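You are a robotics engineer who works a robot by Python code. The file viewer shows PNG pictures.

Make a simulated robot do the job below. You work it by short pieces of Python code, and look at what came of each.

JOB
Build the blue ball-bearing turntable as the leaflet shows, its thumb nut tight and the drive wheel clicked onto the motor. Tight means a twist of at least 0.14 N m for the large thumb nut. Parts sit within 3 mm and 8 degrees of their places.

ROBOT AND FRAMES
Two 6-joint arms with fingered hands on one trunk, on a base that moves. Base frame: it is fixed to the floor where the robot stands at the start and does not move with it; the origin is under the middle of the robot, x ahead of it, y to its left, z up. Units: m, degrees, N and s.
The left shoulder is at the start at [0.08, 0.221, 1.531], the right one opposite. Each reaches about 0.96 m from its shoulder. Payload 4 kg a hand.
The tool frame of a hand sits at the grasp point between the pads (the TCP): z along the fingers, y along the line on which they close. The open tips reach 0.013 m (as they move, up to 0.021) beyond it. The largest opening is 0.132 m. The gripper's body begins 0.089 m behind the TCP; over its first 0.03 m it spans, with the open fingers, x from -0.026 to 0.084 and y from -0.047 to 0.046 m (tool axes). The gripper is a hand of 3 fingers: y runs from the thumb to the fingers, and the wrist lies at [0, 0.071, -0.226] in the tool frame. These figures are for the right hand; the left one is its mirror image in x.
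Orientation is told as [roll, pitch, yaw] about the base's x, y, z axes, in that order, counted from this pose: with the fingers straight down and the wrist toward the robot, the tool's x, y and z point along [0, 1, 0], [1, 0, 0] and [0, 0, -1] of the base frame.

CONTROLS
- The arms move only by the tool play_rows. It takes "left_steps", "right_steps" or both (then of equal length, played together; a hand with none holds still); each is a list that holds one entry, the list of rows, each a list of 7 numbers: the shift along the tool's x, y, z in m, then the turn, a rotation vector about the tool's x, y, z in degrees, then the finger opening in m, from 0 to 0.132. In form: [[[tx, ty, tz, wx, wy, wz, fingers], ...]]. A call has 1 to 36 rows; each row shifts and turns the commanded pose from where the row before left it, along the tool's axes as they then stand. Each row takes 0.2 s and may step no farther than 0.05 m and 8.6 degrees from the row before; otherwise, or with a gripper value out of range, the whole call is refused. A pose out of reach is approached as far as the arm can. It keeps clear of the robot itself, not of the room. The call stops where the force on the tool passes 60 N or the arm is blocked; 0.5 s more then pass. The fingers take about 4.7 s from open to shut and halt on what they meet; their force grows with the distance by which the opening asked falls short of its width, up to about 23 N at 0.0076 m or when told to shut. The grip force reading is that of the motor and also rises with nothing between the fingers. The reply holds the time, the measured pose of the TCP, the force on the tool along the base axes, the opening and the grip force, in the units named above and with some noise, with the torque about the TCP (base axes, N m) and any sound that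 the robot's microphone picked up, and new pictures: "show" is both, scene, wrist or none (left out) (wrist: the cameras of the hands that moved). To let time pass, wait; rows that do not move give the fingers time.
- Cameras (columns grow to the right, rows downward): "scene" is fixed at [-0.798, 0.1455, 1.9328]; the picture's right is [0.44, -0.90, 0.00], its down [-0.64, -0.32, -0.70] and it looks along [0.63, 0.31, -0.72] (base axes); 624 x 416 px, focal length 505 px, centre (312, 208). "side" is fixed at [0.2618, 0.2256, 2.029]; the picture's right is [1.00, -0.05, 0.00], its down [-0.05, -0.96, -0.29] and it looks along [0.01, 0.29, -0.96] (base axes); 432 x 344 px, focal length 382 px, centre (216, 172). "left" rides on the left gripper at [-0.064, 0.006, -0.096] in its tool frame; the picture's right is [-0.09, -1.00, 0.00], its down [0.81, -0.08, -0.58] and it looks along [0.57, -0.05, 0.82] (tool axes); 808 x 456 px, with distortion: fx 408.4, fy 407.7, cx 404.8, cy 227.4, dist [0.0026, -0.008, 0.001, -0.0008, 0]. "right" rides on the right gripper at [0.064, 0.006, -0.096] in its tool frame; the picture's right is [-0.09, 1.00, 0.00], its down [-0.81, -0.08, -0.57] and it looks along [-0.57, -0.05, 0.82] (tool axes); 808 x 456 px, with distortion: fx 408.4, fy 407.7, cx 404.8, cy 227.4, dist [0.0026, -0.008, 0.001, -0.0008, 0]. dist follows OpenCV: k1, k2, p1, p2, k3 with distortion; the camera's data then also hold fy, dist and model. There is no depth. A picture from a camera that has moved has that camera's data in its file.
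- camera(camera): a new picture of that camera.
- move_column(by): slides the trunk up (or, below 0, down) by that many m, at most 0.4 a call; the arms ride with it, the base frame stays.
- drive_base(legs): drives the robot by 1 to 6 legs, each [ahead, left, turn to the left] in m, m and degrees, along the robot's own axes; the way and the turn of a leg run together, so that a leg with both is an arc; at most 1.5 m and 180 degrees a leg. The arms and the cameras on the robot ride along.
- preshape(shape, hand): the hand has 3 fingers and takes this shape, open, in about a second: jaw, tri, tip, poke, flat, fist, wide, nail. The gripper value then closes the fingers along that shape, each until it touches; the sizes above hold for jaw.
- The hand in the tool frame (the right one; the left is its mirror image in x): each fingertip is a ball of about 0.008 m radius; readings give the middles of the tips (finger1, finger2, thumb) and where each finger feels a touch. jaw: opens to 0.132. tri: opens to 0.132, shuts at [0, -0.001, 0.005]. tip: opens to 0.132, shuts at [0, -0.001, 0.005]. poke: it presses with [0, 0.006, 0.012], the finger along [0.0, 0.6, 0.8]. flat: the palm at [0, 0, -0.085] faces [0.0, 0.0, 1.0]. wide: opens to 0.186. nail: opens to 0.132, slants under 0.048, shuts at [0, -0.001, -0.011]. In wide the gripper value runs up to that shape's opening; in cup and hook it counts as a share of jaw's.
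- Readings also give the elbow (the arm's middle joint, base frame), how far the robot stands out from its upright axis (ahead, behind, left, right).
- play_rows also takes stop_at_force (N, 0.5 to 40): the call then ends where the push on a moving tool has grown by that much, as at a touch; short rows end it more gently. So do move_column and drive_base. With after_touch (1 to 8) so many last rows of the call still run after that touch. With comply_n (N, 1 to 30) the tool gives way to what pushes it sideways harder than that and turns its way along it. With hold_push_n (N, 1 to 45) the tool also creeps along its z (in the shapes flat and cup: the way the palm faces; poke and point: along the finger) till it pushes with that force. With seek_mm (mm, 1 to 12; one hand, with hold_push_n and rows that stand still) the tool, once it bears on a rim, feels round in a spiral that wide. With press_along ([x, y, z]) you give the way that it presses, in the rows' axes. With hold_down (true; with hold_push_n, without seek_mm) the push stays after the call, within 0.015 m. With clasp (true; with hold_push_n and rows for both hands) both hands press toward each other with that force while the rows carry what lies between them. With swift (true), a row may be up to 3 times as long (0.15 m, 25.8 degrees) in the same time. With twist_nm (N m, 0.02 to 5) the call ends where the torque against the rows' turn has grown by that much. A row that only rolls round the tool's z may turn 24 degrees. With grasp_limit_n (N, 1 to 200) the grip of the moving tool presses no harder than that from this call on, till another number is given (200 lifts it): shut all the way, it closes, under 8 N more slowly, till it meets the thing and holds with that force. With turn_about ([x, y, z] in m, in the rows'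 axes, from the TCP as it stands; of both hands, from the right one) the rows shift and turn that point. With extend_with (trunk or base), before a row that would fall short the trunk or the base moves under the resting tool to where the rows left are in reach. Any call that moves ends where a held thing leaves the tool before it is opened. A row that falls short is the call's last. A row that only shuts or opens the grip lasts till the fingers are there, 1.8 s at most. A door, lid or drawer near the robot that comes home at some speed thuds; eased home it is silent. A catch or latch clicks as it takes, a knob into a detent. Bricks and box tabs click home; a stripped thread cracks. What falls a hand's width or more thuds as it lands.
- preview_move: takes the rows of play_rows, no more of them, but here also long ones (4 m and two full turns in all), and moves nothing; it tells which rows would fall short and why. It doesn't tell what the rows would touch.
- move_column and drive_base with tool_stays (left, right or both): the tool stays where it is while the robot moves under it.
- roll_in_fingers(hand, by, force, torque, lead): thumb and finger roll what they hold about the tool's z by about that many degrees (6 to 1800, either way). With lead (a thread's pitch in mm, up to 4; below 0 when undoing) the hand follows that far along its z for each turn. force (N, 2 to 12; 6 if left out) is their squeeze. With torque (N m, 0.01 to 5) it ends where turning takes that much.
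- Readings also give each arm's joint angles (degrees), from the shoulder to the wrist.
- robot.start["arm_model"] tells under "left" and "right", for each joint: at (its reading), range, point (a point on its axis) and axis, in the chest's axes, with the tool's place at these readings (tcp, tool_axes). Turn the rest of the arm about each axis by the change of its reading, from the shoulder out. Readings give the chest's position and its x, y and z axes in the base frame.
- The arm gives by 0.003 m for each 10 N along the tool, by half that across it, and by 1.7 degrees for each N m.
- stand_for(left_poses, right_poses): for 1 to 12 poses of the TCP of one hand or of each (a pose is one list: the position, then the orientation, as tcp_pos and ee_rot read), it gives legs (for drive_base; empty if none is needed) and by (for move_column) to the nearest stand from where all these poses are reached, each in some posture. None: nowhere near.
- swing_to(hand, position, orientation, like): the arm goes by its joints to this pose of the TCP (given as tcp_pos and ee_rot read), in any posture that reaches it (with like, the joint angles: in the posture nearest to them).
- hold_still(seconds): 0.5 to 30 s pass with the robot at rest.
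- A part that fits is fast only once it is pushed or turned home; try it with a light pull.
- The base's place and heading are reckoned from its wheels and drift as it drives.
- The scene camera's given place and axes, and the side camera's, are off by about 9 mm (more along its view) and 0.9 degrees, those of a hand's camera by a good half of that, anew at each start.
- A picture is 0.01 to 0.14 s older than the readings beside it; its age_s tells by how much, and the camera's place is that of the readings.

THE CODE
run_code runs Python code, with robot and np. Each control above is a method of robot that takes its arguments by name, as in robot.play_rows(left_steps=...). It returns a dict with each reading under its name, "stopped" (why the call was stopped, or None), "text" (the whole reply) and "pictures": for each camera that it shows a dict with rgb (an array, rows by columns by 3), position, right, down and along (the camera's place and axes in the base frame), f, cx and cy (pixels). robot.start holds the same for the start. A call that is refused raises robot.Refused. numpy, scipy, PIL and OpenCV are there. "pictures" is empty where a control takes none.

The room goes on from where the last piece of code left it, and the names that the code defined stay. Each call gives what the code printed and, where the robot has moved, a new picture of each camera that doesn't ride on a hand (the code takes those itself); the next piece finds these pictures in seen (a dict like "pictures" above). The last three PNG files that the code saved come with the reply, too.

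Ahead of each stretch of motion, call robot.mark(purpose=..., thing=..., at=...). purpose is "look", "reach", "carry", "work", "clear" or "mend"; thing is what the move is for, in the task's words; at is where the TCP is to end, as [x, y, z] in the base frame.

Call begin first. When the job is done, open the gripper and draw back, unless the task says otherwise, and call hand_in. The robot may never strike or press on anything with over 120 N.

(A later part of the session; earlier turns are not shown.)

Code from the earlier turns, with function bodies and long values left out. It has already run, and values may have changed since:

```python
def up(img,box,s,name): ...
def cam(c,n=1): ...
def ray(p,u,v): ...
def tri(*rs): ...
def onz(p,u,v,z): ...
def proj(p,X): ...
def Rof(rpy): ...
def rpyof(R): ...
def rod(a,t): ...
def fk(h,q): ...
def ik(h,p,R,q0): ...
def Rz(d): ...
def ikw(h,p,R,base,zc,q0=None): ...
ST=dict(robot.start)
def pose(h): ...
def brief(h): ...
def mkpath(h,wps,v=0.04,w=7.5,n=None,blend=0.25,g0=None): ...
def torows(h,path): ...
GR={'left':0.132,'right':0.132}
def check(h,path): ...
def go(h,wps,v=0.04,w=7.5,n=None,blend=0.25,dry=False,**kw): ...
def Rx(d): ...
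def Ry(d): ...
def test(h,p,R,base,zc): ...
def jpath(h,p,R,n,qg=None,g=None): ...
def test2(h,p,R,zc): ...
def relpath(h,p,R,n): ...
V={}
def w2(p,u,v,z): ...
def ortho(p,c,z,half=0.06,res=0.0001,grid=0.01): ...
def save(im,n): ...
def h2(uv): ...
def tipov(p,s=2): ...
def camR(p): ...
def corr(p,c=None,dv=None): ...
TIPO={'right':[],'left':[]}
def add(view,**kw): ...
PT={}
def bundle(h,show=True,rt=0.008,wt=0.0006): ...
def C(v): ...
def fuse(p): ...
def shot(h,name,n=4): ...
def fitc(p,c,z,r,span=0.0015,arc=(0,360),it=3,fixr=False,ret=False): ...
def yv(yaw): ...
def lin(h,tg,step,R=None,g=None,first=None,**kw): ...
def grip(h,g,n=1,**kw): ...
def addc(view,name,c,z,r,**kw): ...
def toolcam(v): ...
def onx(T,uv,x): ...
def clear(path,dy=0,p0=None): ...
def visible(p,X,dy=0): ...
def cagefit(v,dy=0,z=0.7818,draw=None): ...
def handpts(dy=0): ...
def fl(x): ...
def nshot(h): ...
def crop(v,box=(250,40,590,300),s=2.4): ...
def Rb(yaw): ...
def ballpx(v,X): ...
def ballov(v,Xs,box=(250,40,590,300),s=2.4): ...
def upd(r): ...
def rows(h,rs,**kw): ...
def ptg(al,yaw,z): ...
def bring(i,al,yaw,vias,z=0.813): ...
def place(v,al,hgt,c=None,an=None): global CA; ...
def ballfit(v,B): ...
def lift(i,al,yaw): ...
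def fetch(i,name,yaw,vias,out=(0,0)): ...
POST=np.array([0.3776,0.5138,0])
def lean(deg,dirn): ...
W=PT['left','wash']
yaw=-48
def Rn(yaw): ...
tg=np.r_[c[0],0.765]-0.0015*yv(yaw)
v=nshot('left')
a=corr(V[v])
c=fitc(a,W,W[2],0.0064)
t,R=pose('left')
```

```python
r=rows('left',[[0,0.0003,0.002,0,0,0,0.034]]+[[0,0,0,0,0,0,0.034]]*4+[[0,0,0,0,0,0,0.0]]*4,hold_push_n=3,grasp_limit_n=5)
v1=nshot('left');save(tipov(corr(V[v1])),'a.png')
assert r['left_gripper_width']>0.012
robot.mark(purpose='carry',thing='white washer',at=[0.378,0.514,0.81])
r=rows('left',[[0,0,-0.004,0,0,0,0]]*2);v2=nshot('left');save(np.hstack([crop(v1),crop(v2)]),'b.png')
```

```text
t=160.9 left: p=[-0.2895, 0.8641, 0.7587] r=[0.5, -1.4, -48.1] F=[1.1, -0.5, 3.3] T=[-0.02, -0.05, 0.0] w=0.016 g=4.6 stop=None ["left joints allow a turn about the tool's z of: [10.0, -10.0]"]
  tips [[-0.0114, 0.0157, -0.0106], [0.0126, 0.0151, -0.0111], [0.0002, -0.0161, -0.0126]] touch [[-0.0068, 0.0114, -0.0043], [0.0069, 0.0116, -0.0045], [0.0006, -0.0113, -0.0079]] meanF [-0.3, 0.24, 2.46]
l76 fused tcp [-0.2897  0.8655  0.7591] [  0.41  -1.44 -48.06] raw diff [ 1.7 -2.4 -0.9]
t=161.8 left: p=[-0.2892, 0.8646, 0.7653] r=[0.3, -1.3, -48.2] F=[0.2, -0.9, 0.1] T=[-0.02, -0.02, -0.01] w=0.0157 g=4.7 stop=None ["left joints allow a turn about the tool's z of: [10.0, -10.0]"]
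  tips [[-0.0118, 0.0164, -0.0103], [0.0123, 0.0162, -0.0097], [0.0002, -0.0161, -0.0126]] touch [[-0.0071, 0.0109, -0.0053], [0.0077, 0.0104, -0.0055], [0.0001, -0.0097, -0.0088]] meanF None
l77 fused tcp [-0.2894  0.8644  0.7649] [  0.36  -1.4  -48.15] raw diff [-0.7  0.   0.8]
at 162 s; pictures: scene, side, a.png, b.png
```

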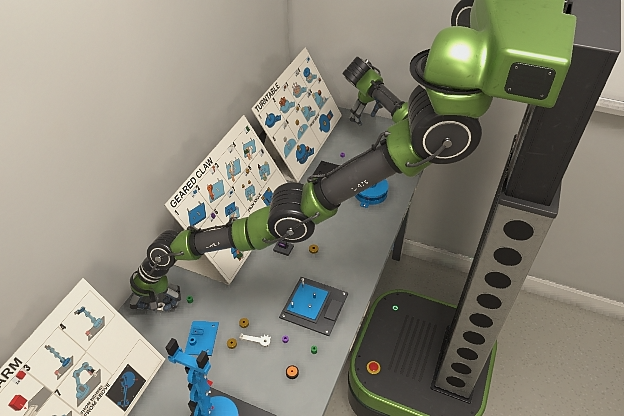

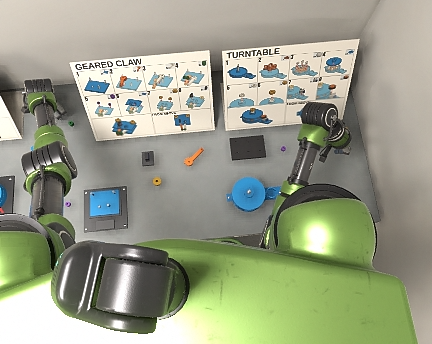

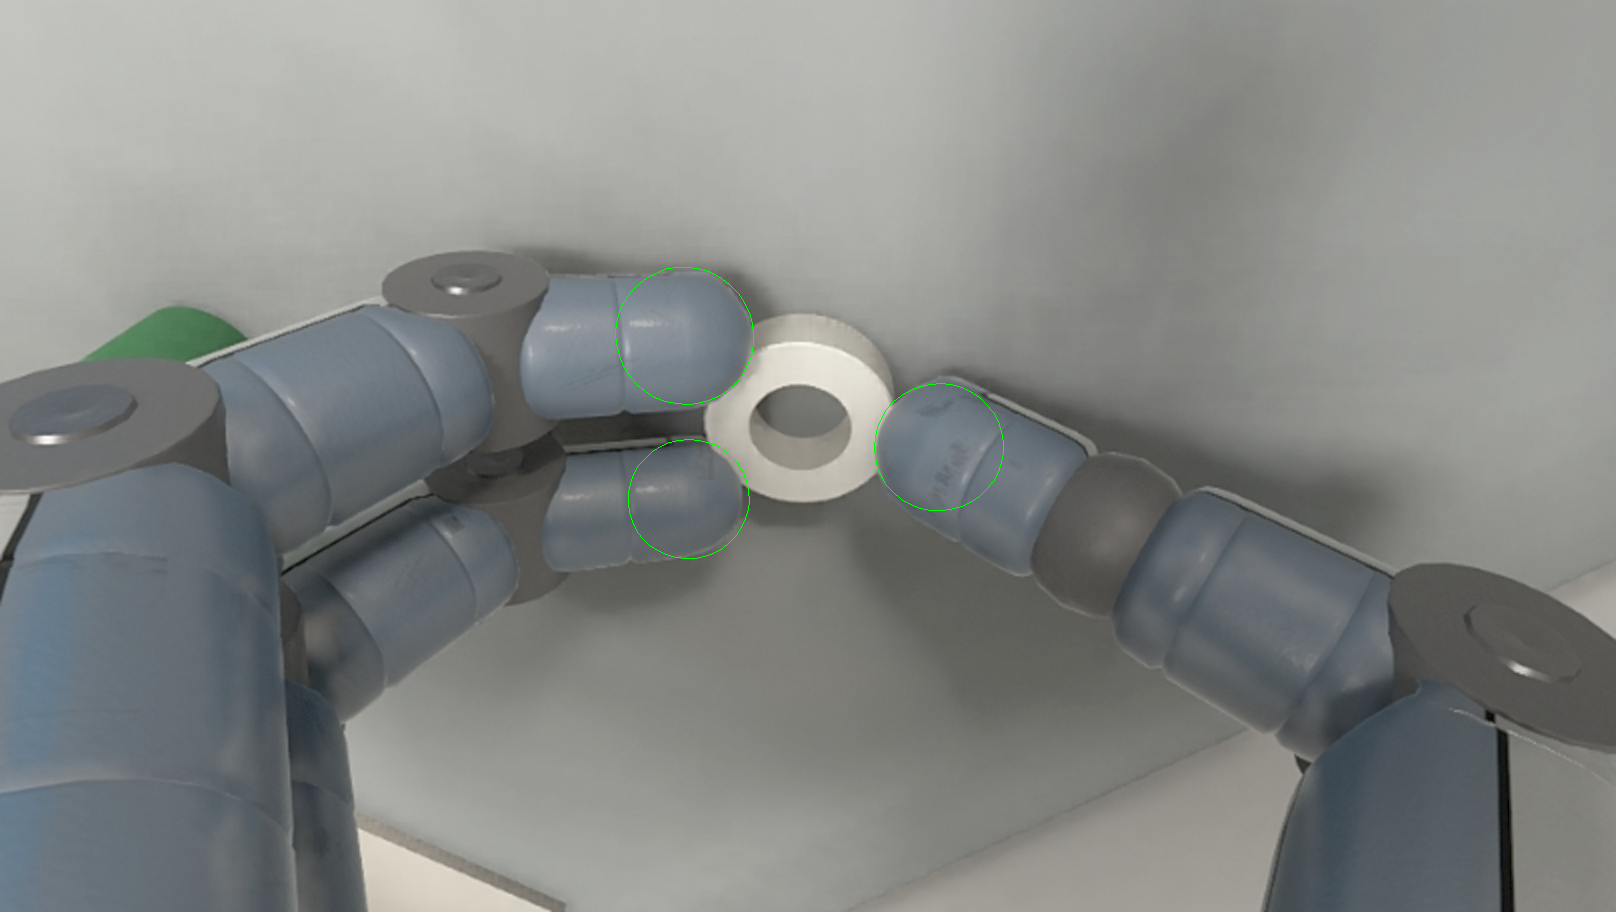

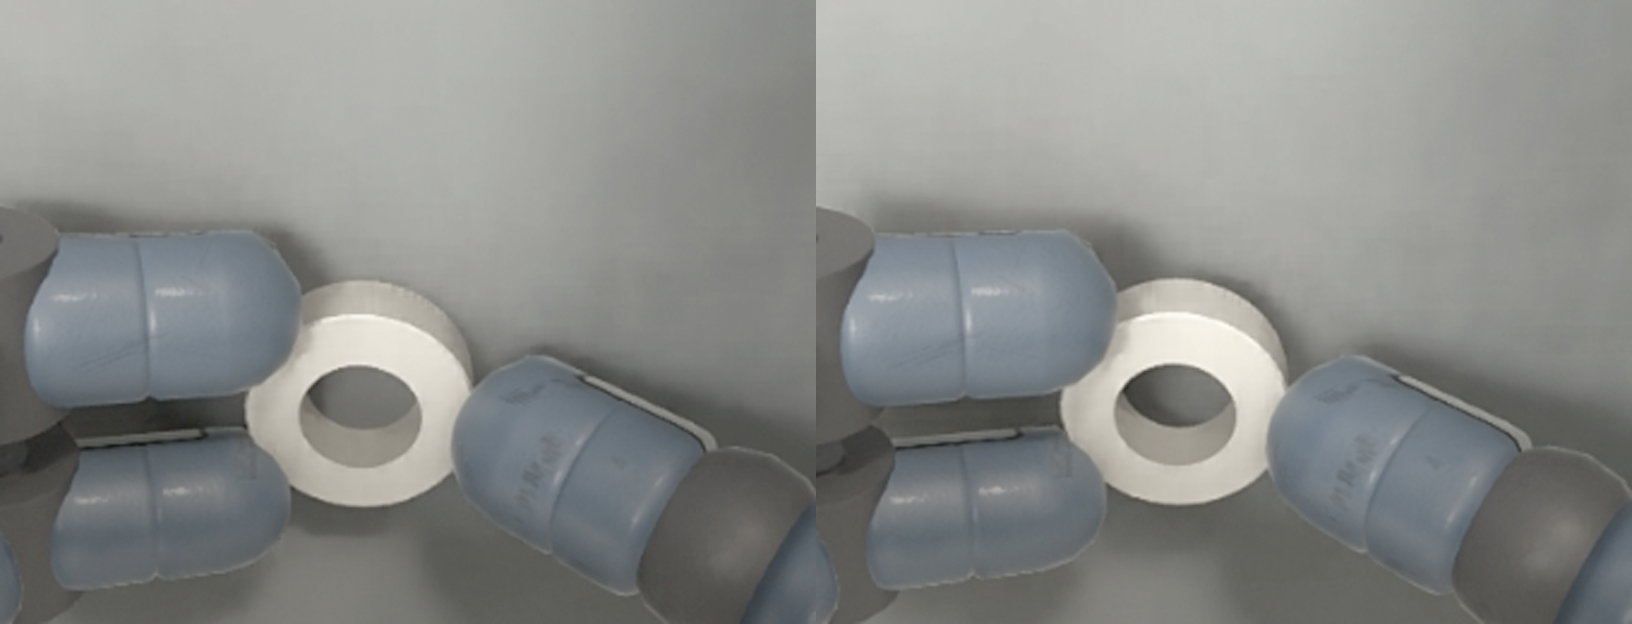

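```python
T=toolcam(v2)
for z in(0.011,0.012): print(z,fitc(T,(0,-0.001),z,0.0064))
p,_=pose('left')
def wpsW(yaw): return [(p+[0,-0.003,0.03],None,None,0.012),((-0.27,0.76,0.835),Rn(-45),None),((-0.19,0.61,0.845),Rn(-45),None),((0.15,0.53,0.858),Rn((yaw-45)/2),None),((0.378,0.515,0.858),Rn(yaw),None)]
for yaw in(-70,-90,-105,-120):
    path=mkpath('left',wpsW(yaw)+[((0.378,0.515,0.808),None,None)],v=0.04);check('left',path);print(yaw,robot.preview_move(left_steps=[torows('left',path)])['text'].split('\n')[0][:220])
```

```text
0.011 (array([-0.0002, -0.0014]), 0.00642, 0.041)
0.012 (array([-0.0008, -0.0015]), 0.00635, 0.041)
left rows 27 min margin 15.1 [ -64.    4.    0.  102.  -39. -100. -104.] err 0.0 end [-69.  14.   0.  82. -39. -92. -96.]
-70 left hand would fall short: row 26, 27 (row 26: the arm would meet the other arm; short by 0.008 m and 0.0 degrees; the last pose is in reach with the trunk moved by -0.05 m; with extend_with the robot looks for a place 
left rows 27 min margin 15.7 [  20.    5.    0.   98.  -15.  -67. -156.] err 0.0 end [ -68.   10.    0.   87.  -35.  -80. -114.]
-90 every row is in reach
left rows 27 min margin 15.7 [  20.    5.    0.   98.  -15.  -67. -156.] err 0.0 end [ -67.    8.    0.   90.  -30.  -72. -128.]
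-105 every row is in reach
left rows 27 min margin 15.7 [  20.    5.    0.   98.  -15.  -67. -156.] err 0.0 end [ -65.    6.    0.   92.  -22.  -65. -144.]
-120 every row is in reach
at 162 s; pictures: scene, side
```

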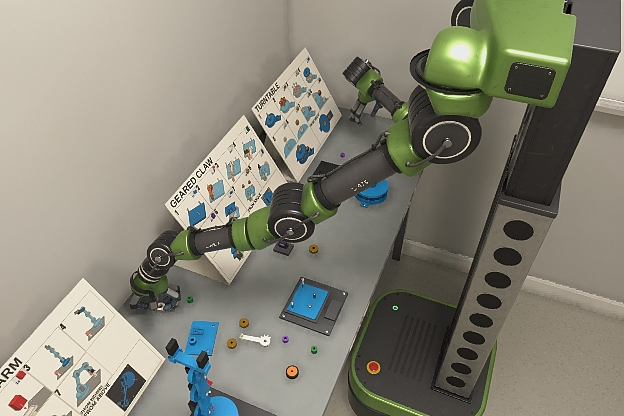

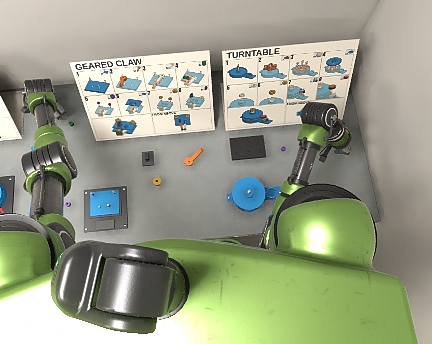

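```python
yaw=-95
r=go('left',wpsW(yaw),v=0.04);v=nshot('left');save(tipov(corr(V[v])),'a.png')
T=toolcam(v);print(fitc(T,(0,-0.001),0.0115,0.0064))
```

```text
left rows 26 min margin 15.7 [  20.    6.    0.   97.  -15.  -67. -156.] err 0.0 end [ -68.   10.    0.   95.  -33.  -84. -123.]
t=167.5 left: p=[0.3799, 0.5168, 0.8571] r=[-0.3, -1.1, -94.6] F=[0.6, -0.1, 0.3] T=[0.02, 0.02, -0.02] w=0.0151 g=5.3 stop=None ["left joints allow a turn about the tool's z of: [40.0, -40.0]"]
l78 fused tcp [0.3802 0.5163 0.8579] [ -0.38  -1.11 -94.66] raw diff [ 0.9  0.9 -1.8]
(array([-0.0007, -0.0006]), 0.00635, 0.033)
at 168 s; pictures: scene, side, a.png
```

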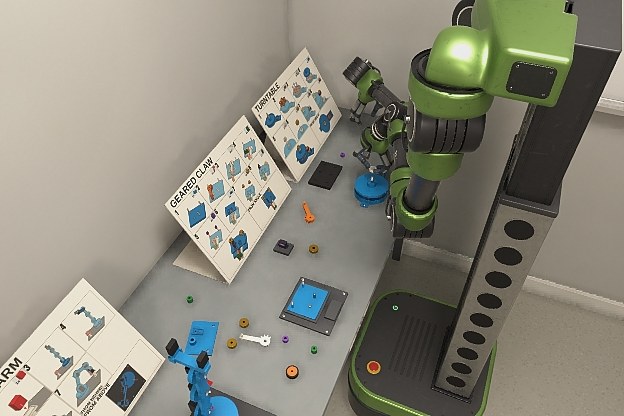

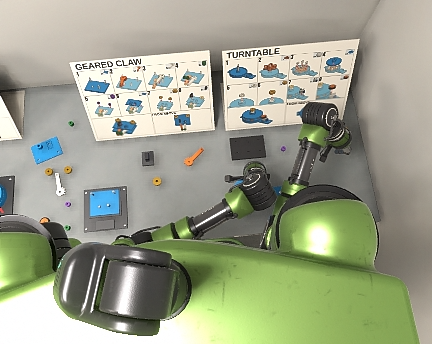

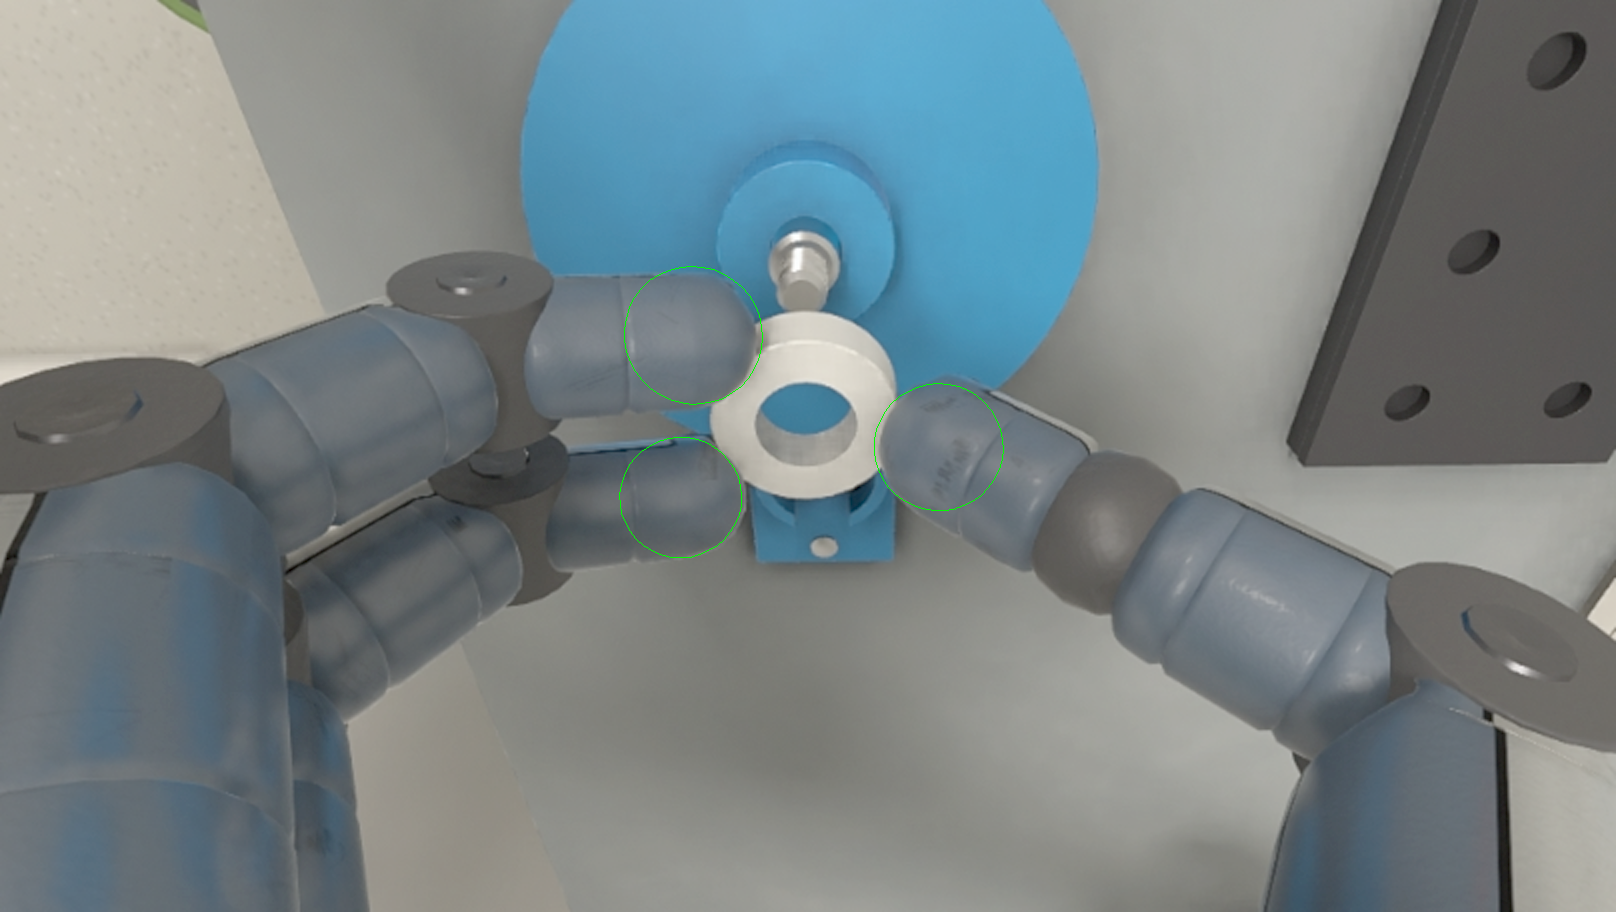

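```python
a=corr(V[v])
def circ3(a,c,z,r,**kw):
    cc,rr,m=fitc(a,c,z,r,**kw);o=a['position'];X=o+(np.r_[cc,z]-o)*r/rr;return X,m
print('disc',circ3(a,POST,0.798,0.0552,span=.003,arc=[(45,125),(235,285)],it=4))
print('hub',circ3(a,POST,0.812,0.016,arc=[(45,100),(150,200)]))
print('top',w2(a,802,297,0.8345),'screw',w2(a,824,547,PT['right','screwR'][2])-PT['right','screwR'],'tray',w2(a,1305,465,0.773)-PT['right','tray3'])
PLf=circ3(a,POST,0.798,0.0552,span=.003,arc=[(45,125),(235,285)],it=4)[0]
WH=np.array([-0.0005,0.0006,-0.008]);tg=PLf-Rn(yaw)@WH;tg[2]=PLf[2]+0.024;print(tg)
assert np.linalg.norm((PLf-POST)[:2])<0.003
r=go('left',[(tg+[0,0,0.017],Rn(yaw),None)],v=0.007);v=nshot('left');a=corr(V[v])
PLf,m=circ3(a,POST,0.798,0.0552,span=.003,arc=[(75,135),(215,260),(-20,25)],it=4);t,R=pose('left');print(PLf,m,PLf-(t+R@WH));save(tipov(a),'a.png')
```

```text
disc (array([0.3786, 0.5147, 0.7988]), 0.058)
hub (array([0.3781, 0.5144, 0.8145]), 0.053)
top [0.3779 0.5145 0.8345] screw [0.0006 0.0005 0.    ] tray [0.0005 0.0019 0.    ]
[0.3792 0.5151 0.8228]
left rows 5 min margin 30.7 [ -68.   10.    0.   95.  -33.  -84. -123.] err 0.0 end [ -68.    9.    0.   93.  -33.  -82. -121.]
t=169.8 left: p=[0.3794, 0.5165, 0.8381] r=[0.3, -1.4, -95.1] F=[-0.1, -0.8, -0.2] T=[0.01, 0.05, 0.0] w=0.0151 g=4.9 stop=None ["left joints allow a turn about the tool's z of: [40.0, -20.0]"]
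l79 fused tcp [0.3799 0.5167 0.8386] [  0.25  -1.41 -95.08] raw diff [ 1.  -0.5 -1. ]
[0.3778 0.514  0.799 ] 0.066 [-0.0015 -0.0024 -0.0476]
at 170 s; pictures: scene, side, a.png
```

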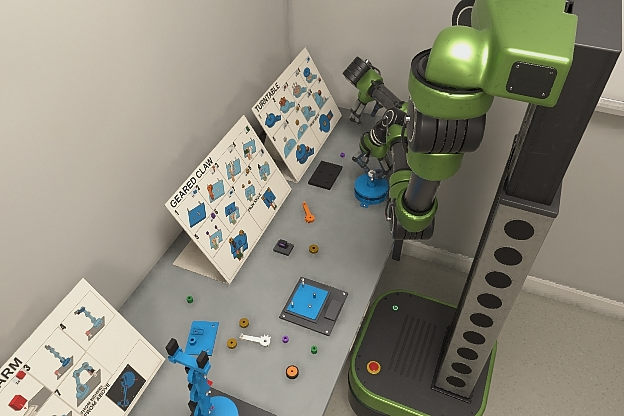

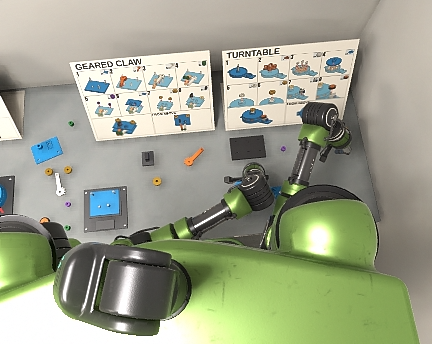

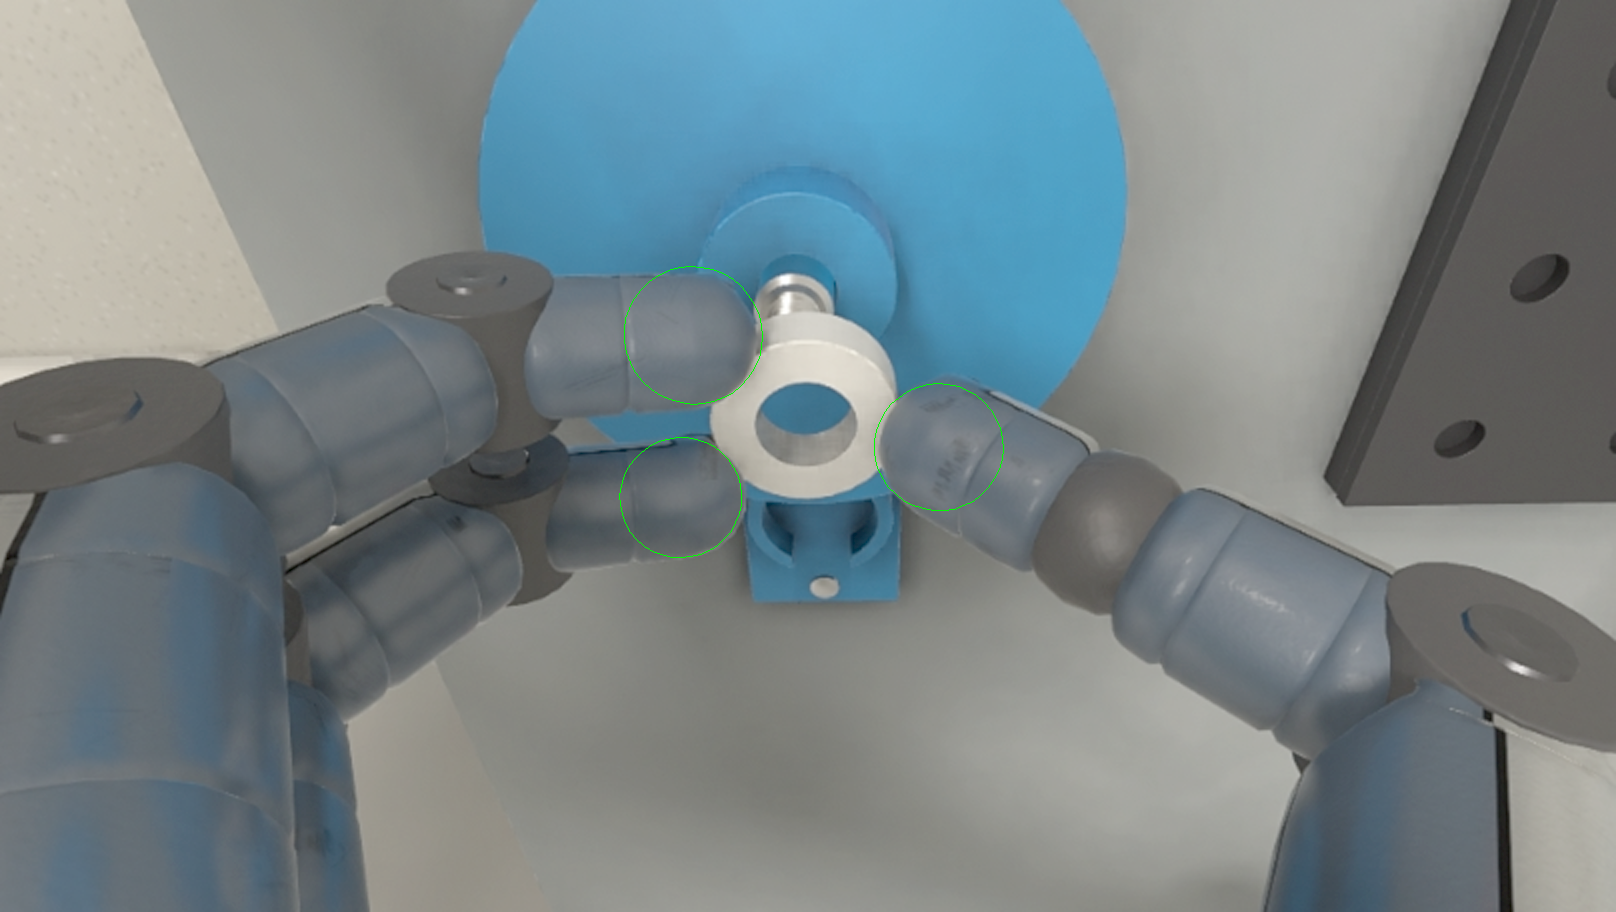

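```python
tg=t+[-0.0015,-0.0021,0];tg[2]=0.8235
r=go('left',[(tg+[0,0,0.011],None,None,0.003),(tg,None,None)],v=0.004,stop_at_force=2.5);v=nshot('left');a=corr(V[v]);t,R=pose('left')
cw=fitc(a,POST,t[2]+0.0113,0.0064,span=.001);cp=fitc(a,POST,0.8345,0.003,span=.0009);print(cw,cp,cp[0]-cw[0]);save(crop(v,(320,140,490,280),6),'a.png')
```

```text
left rows 6 min margin 33.6 [ -67.    9.    0.   93.  -33.  -81. -121.] err 0.0 end [ -67.    9.    0.   91.  -33.  -80. -120.]
t=171.4 left: p=[0.3768, 0.5143, 0.824] r=[0.3, -1.5, -95.1] F=[-0.3, -0.3, 0.2] T=[0.01, -0.03, -0.01] w=0.0163 g=4.7 stop=None ["left joints allow a turn about the tool's z of: [40.0, -20.0]"]
l80 fused tcp [0.3773 0.5144 0.8237] [  0.3   -1.43 -95.1 ] raw diff [ 1.  -0.2  0.7]
(array([0.3768, 0.5129]), 0.00639, 0.12) (array([0.3779, 0.514 ]), 0.00308, 0.048) [0.001  0.0011]
at 171 s; pictures: scene, side, a.png
```

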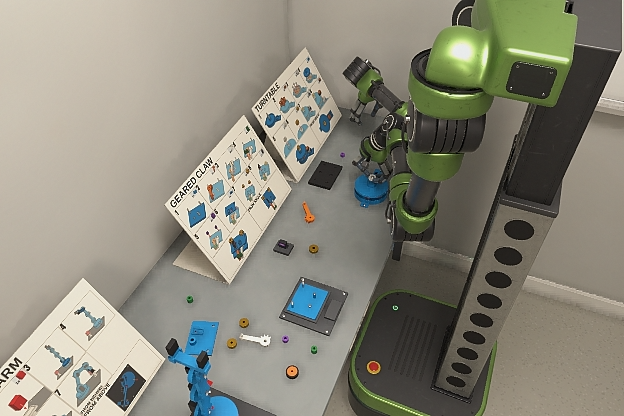

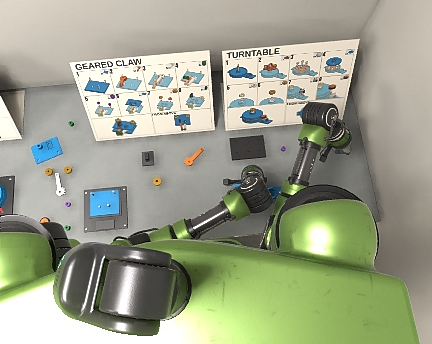

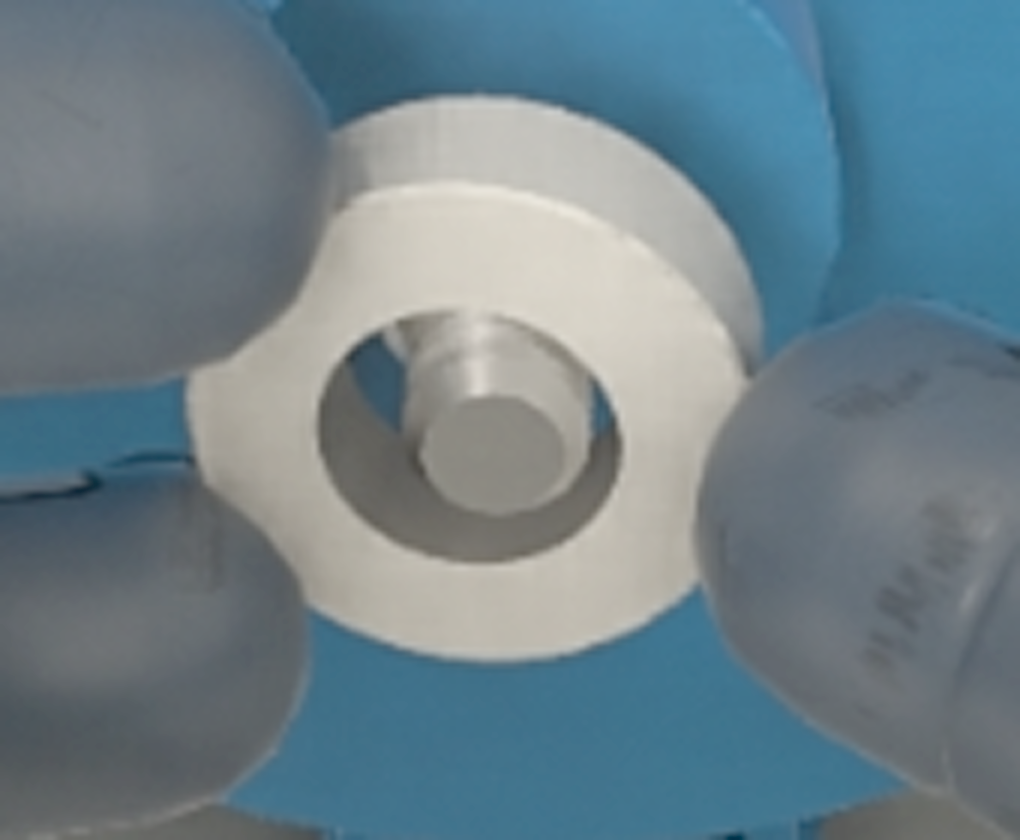

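```python
r=lin('left',t+[0.0008,0.0009,-0.018],0.0012,first=1,stop_at_force=2.5);v=nshot('left');a=corr(V[v]);t,R=pose('left');save(tipov(a),'a.png');print(ST.get('left_touch'))
```

```text
t=173.4 left: p=[0.378, 0.5154, 0.8193] r=[0.3, -1.5, -95.1] F=[-0.7, -0.1, -0.3] T=[0.03, 0.01, 0.01] w=0.0151 g=5.2 stop=stopped in row 8 (left hand): the force on the tool changed by as much as was asked; the commanded pose now lies on the row's line, as far along as the tool got ["left joints allow a turn about the tool's z of: [40.0, -10.0]", "stopped in row 8 (left hand): the force on the tool changed by as much as was asked; the commanded pose now lies on the row's line, as far along as the tool got"]
l81 fused tcp [0.3781 0.5149 0.8191] [  0.33  -1.52 -95.08] raw diff [0.2 0.9 0.5]
[[-0.007, 0.0101, -0.0046], [0.0079, 0.0106, -0.0038], [-0.0007, -0.0104, -0.0092]]
at 173 s; pictures: scene, side, a.png
```

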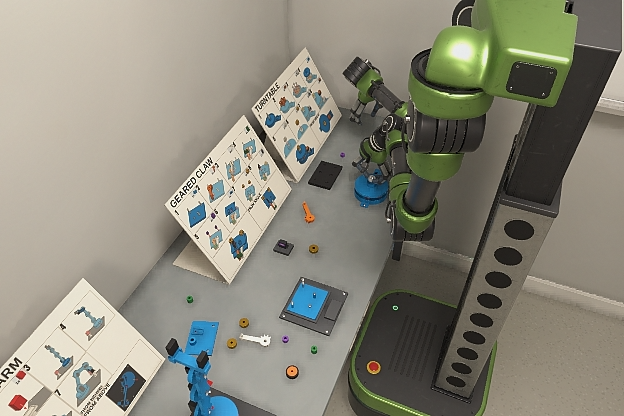

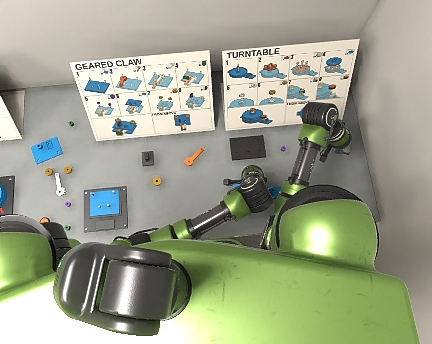

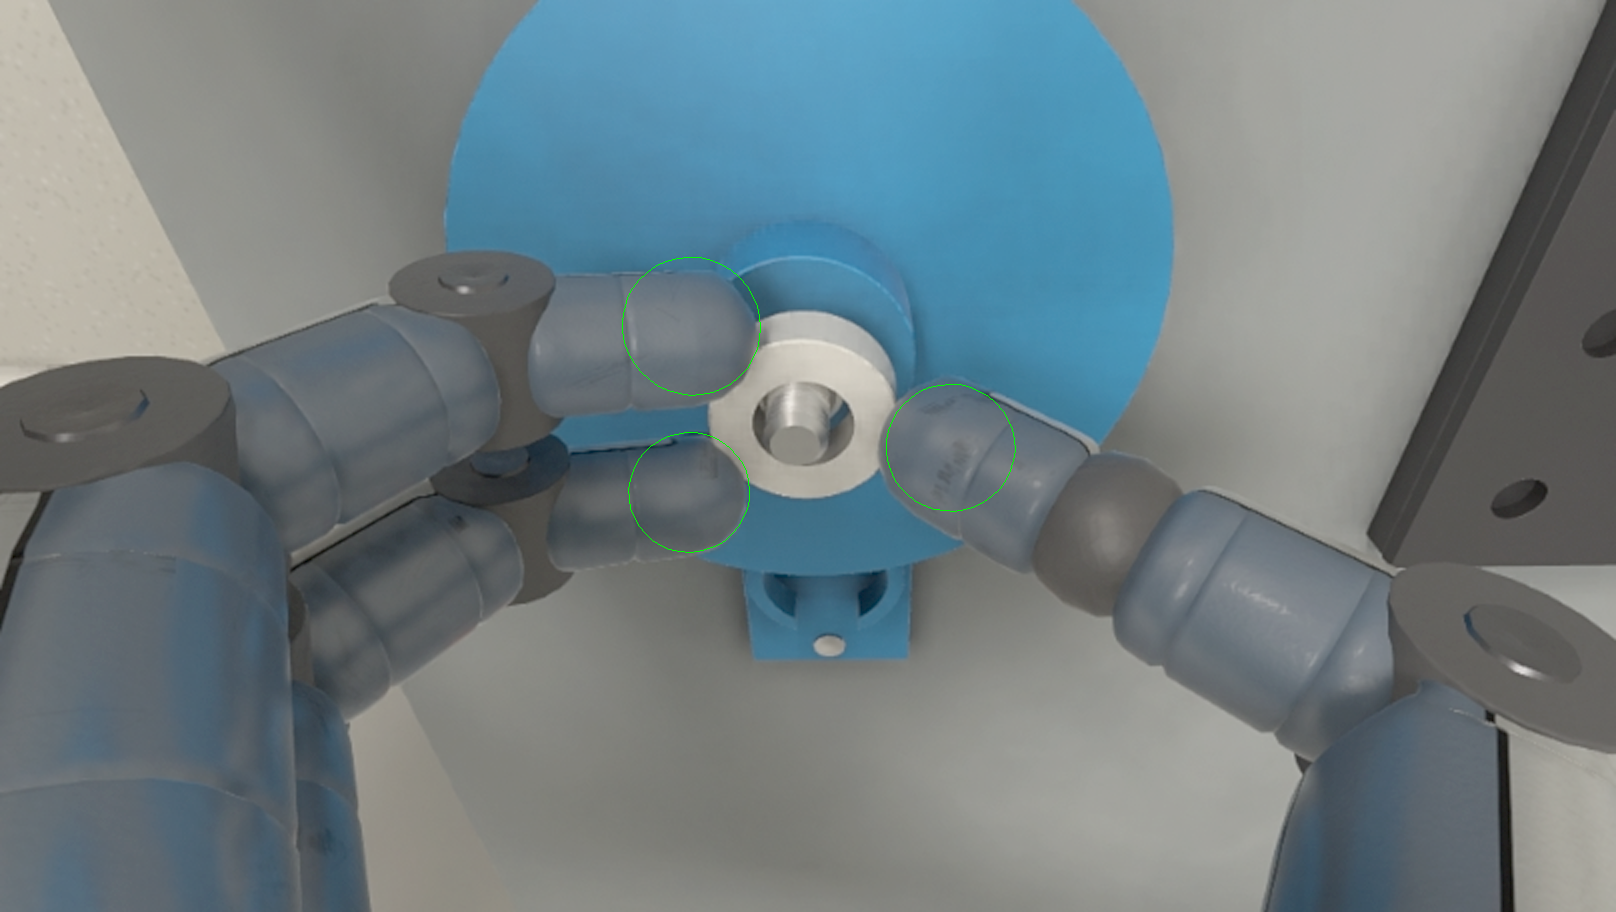

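```python
cw=circ3(a,t,t[2]+0.0113,0.0064,span=.001,arc=(40,300));cw2=circ3(a,t,t[2]+0.0113,0.012,span=.001,arc=[(-40,50),(110,200),(245,275)]);cp=fitc(a,POST,0.8345,0.003,span=.0009);print(cw,cw2,cp)
print(fitc(a,t,t[2]+0.0113,0.012,span=.001,arc=[(-40,50),(110,200),(245,275)]))
print('disc',circ3(a,POST,0.798,0.0552,span=.003,arc=[(75,135),(225,260),(-20,25)],it=4),'hub',fitc(a,POST,0.8125,0.016,arc=(110,215)))
save(crop(v,(320,140,490,280),6),'a.png')
```

```text
(array([0.3775, 0.5143, 0.8301]), 0.013) (array([0.3778, 0.5143, 0.8293]), 0.04) (array([0.3777, 0.5135]), 0.00311, 0.078)
(array([0.3771, 0.5144]), 0.01185, 0.04)
disc (array([0.3781, 0.5137, 0.7994]), 0.055) hub (array([0.3785, 0.5142]), 0.01594, 0.069)
at 173 s; pictures: a.png
```

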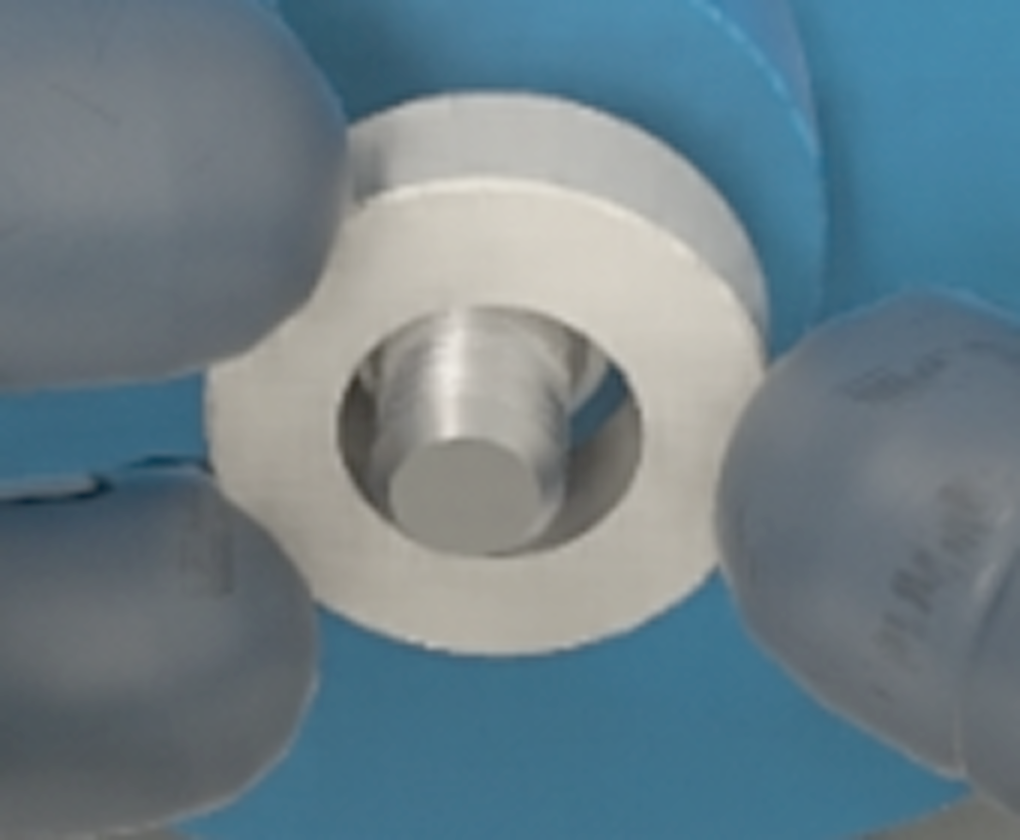

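```python
r=lin('left',t+[0.0001,-0.0008,-0.0135],0.001,first=1,stop_at_force=2.5);v=nshot('left');a=corr(V[v]);t,R=pose('left');save(crop(v,(300,120,510,300),5),'a.png');print(ST.get('left_touch'))
```

```text
t=176.1 left: p=[0.3775, 0.5138, 0.812] r=[0.2, -1.4, -95.0] F=[-1.6, 1.4, -0.3] T=[-0.03, -0.02, -0.02] w=0.0164 g=4.6 stop=stopped in row 11 (left hand): the force on the tool changed by as much as was asked; the commanded pose now lies on the row's line, as far along as the tool got ["left joints allow a turn about the tool's z of: [40.0, -10.0]", "stopped in row 11 (left hand): the force on the tool changed by as much as was asked; the commanded pose now lies on the row's line, as far along as the tool got"]
l82 fused tcp [0.378  0.5138 0.8109] [  0.28  -1.39 -95.08] raw diff [ 0.9 -0.2  2.3]
[[-0.0067, 0.0105, -0.0053], [0.0076, 0.0096, -0.0053], [0.0002, -0.011, -0.0094]]
at 176 s; pictures: scene, side, a.png
```

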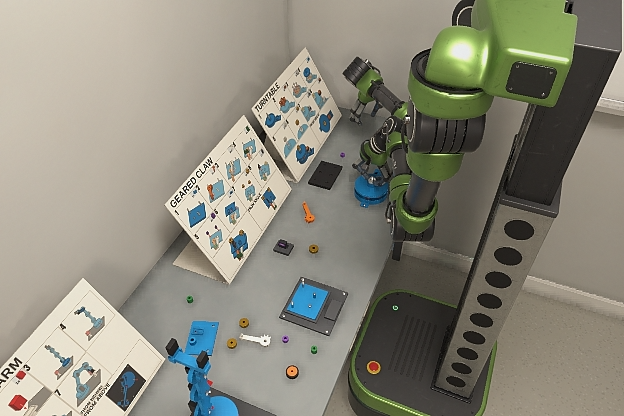

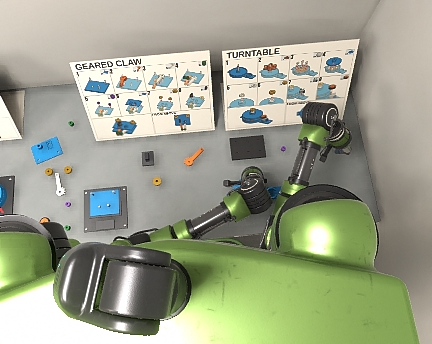

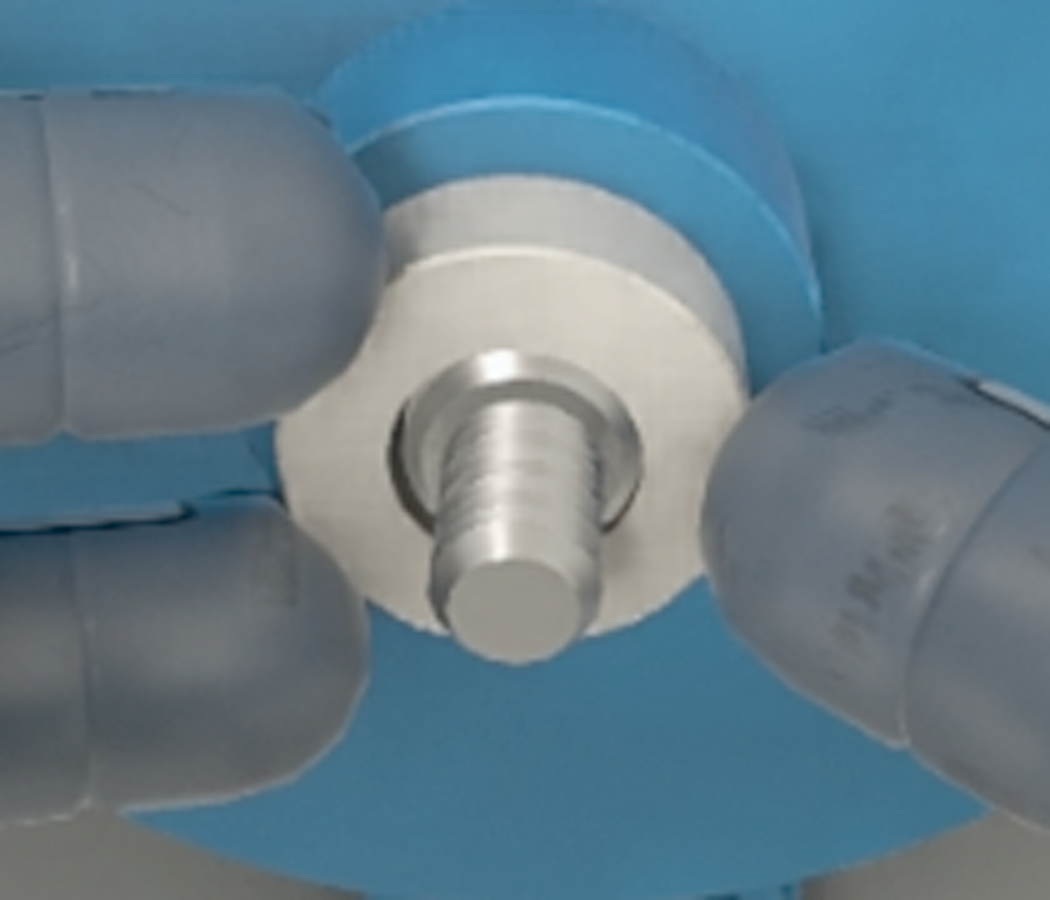

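```python
robot.mark(purpose='clear',thing='white washer',at=[0.33,0.52,0.86])
rows('left',[[0,0,0,0,0,0,0.034]]);v=nshot('left');a=corr(V[v]);save(crop(v,(300,120,510,300),5),'b.png')
print('washer top',circ3(a,POST,0.821,0.012,arc=(40,320)),'hub',circ3(a,POST,0.813,0.016,arc=(80,270)),fitc(a,POST,0.8345,0.003,span=.0009))
p,_=pose('left');go('left',[(p+[0,0,0.04],None,0.06,0.018),((0.335,0.52,0.862),Rof([0,0,-90]),0.1)],v=0.03)
robot.mark(purpose='reach',thing='large thumb nut',at=[0.07,0.579,0.777])
upd(robot.preshape(shape='tip',hand='left'));GR['left']=0.132
go('left',[((0.12,0.57,0.845),Rb(-72),0.04),((0.07,0.58,0.805),Rb(-70),0.04,0.015)],n=16);v=nshot('left');save(tipov(corr(V[v])),'a.png')
```

```text
t=177.2 left: p=[0.378, 0.5133, 0.8119] r=[0.2, -1.4, -95.1] F=[-0.4, -0.4, 0.1] T=[0.0, 0.01, 0.03] w=0.0334 g=0.1 stop=None ["left joints allow a turn about the tool's z of: [40.0, -10.0]"]
  tips [[-0.0123, 0.0242, -0.0114], [0.0125, 0.0251, -0.0108], [0.0, -0.0263, -0.012]] touch None meanF [-0.43, 0.75, 0.04]
l83 fused tcp [0.3785 0.5133 0.8108] [  0.28  -1.4  -95.14] raw diff [ 0.8 -0.1  2.2]
washer top (array([0.3771, 0.5134, 0.8214]), 0.039) hub (array([0.3777, 0.5137, 0.8126]), 0.039) (array([0.3771, 0.5138]), 0.00302, 0.047)
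left rows 6 min margin 28.4 [ -65.    5.    0.  102.  -35.  -87. -122.] err 0.0 end [ -65.    5.    0.  102.  -35.  -87. -122.]
t=179.0 left: p=[0.3351, 0.5204, 0.863] r=[0.0, -0.2, -90.0] F=[-0.5, -1.0, -0.1] T=[-0.01, 0.02, -0.01] w=0.1004 g=0.1 stop=None ["left joints allow a turn about the tool's z of: [40.0, -40.0]"]
left rows 16 min margin 28.0 [ -64.    4.    0.  104.  -34.  -87. -122.] err 0.0 end [ -27.  -15.    0.  113.  -26.  -71. -133.]
t=183.9 left: p=[0.0692, 0.5806, 0.8053] r=[-0.1, -2.3, -70.3] F=[-0.6, -0.3, -0.3] T=[-0.02, -0.01, 0.01] w=0.0379 g=0.0 stop=None ["left joints allow a turn about the tool's z of: [30.0, -70.0]"]
l84 fused tcp [0.069  0.581  0.8051] [ -0.1   -2.26 -70.32] raw diff [-0.1 -0.8  0.4]
at 184 s; pictures: scene, side, b.png, a.png
```

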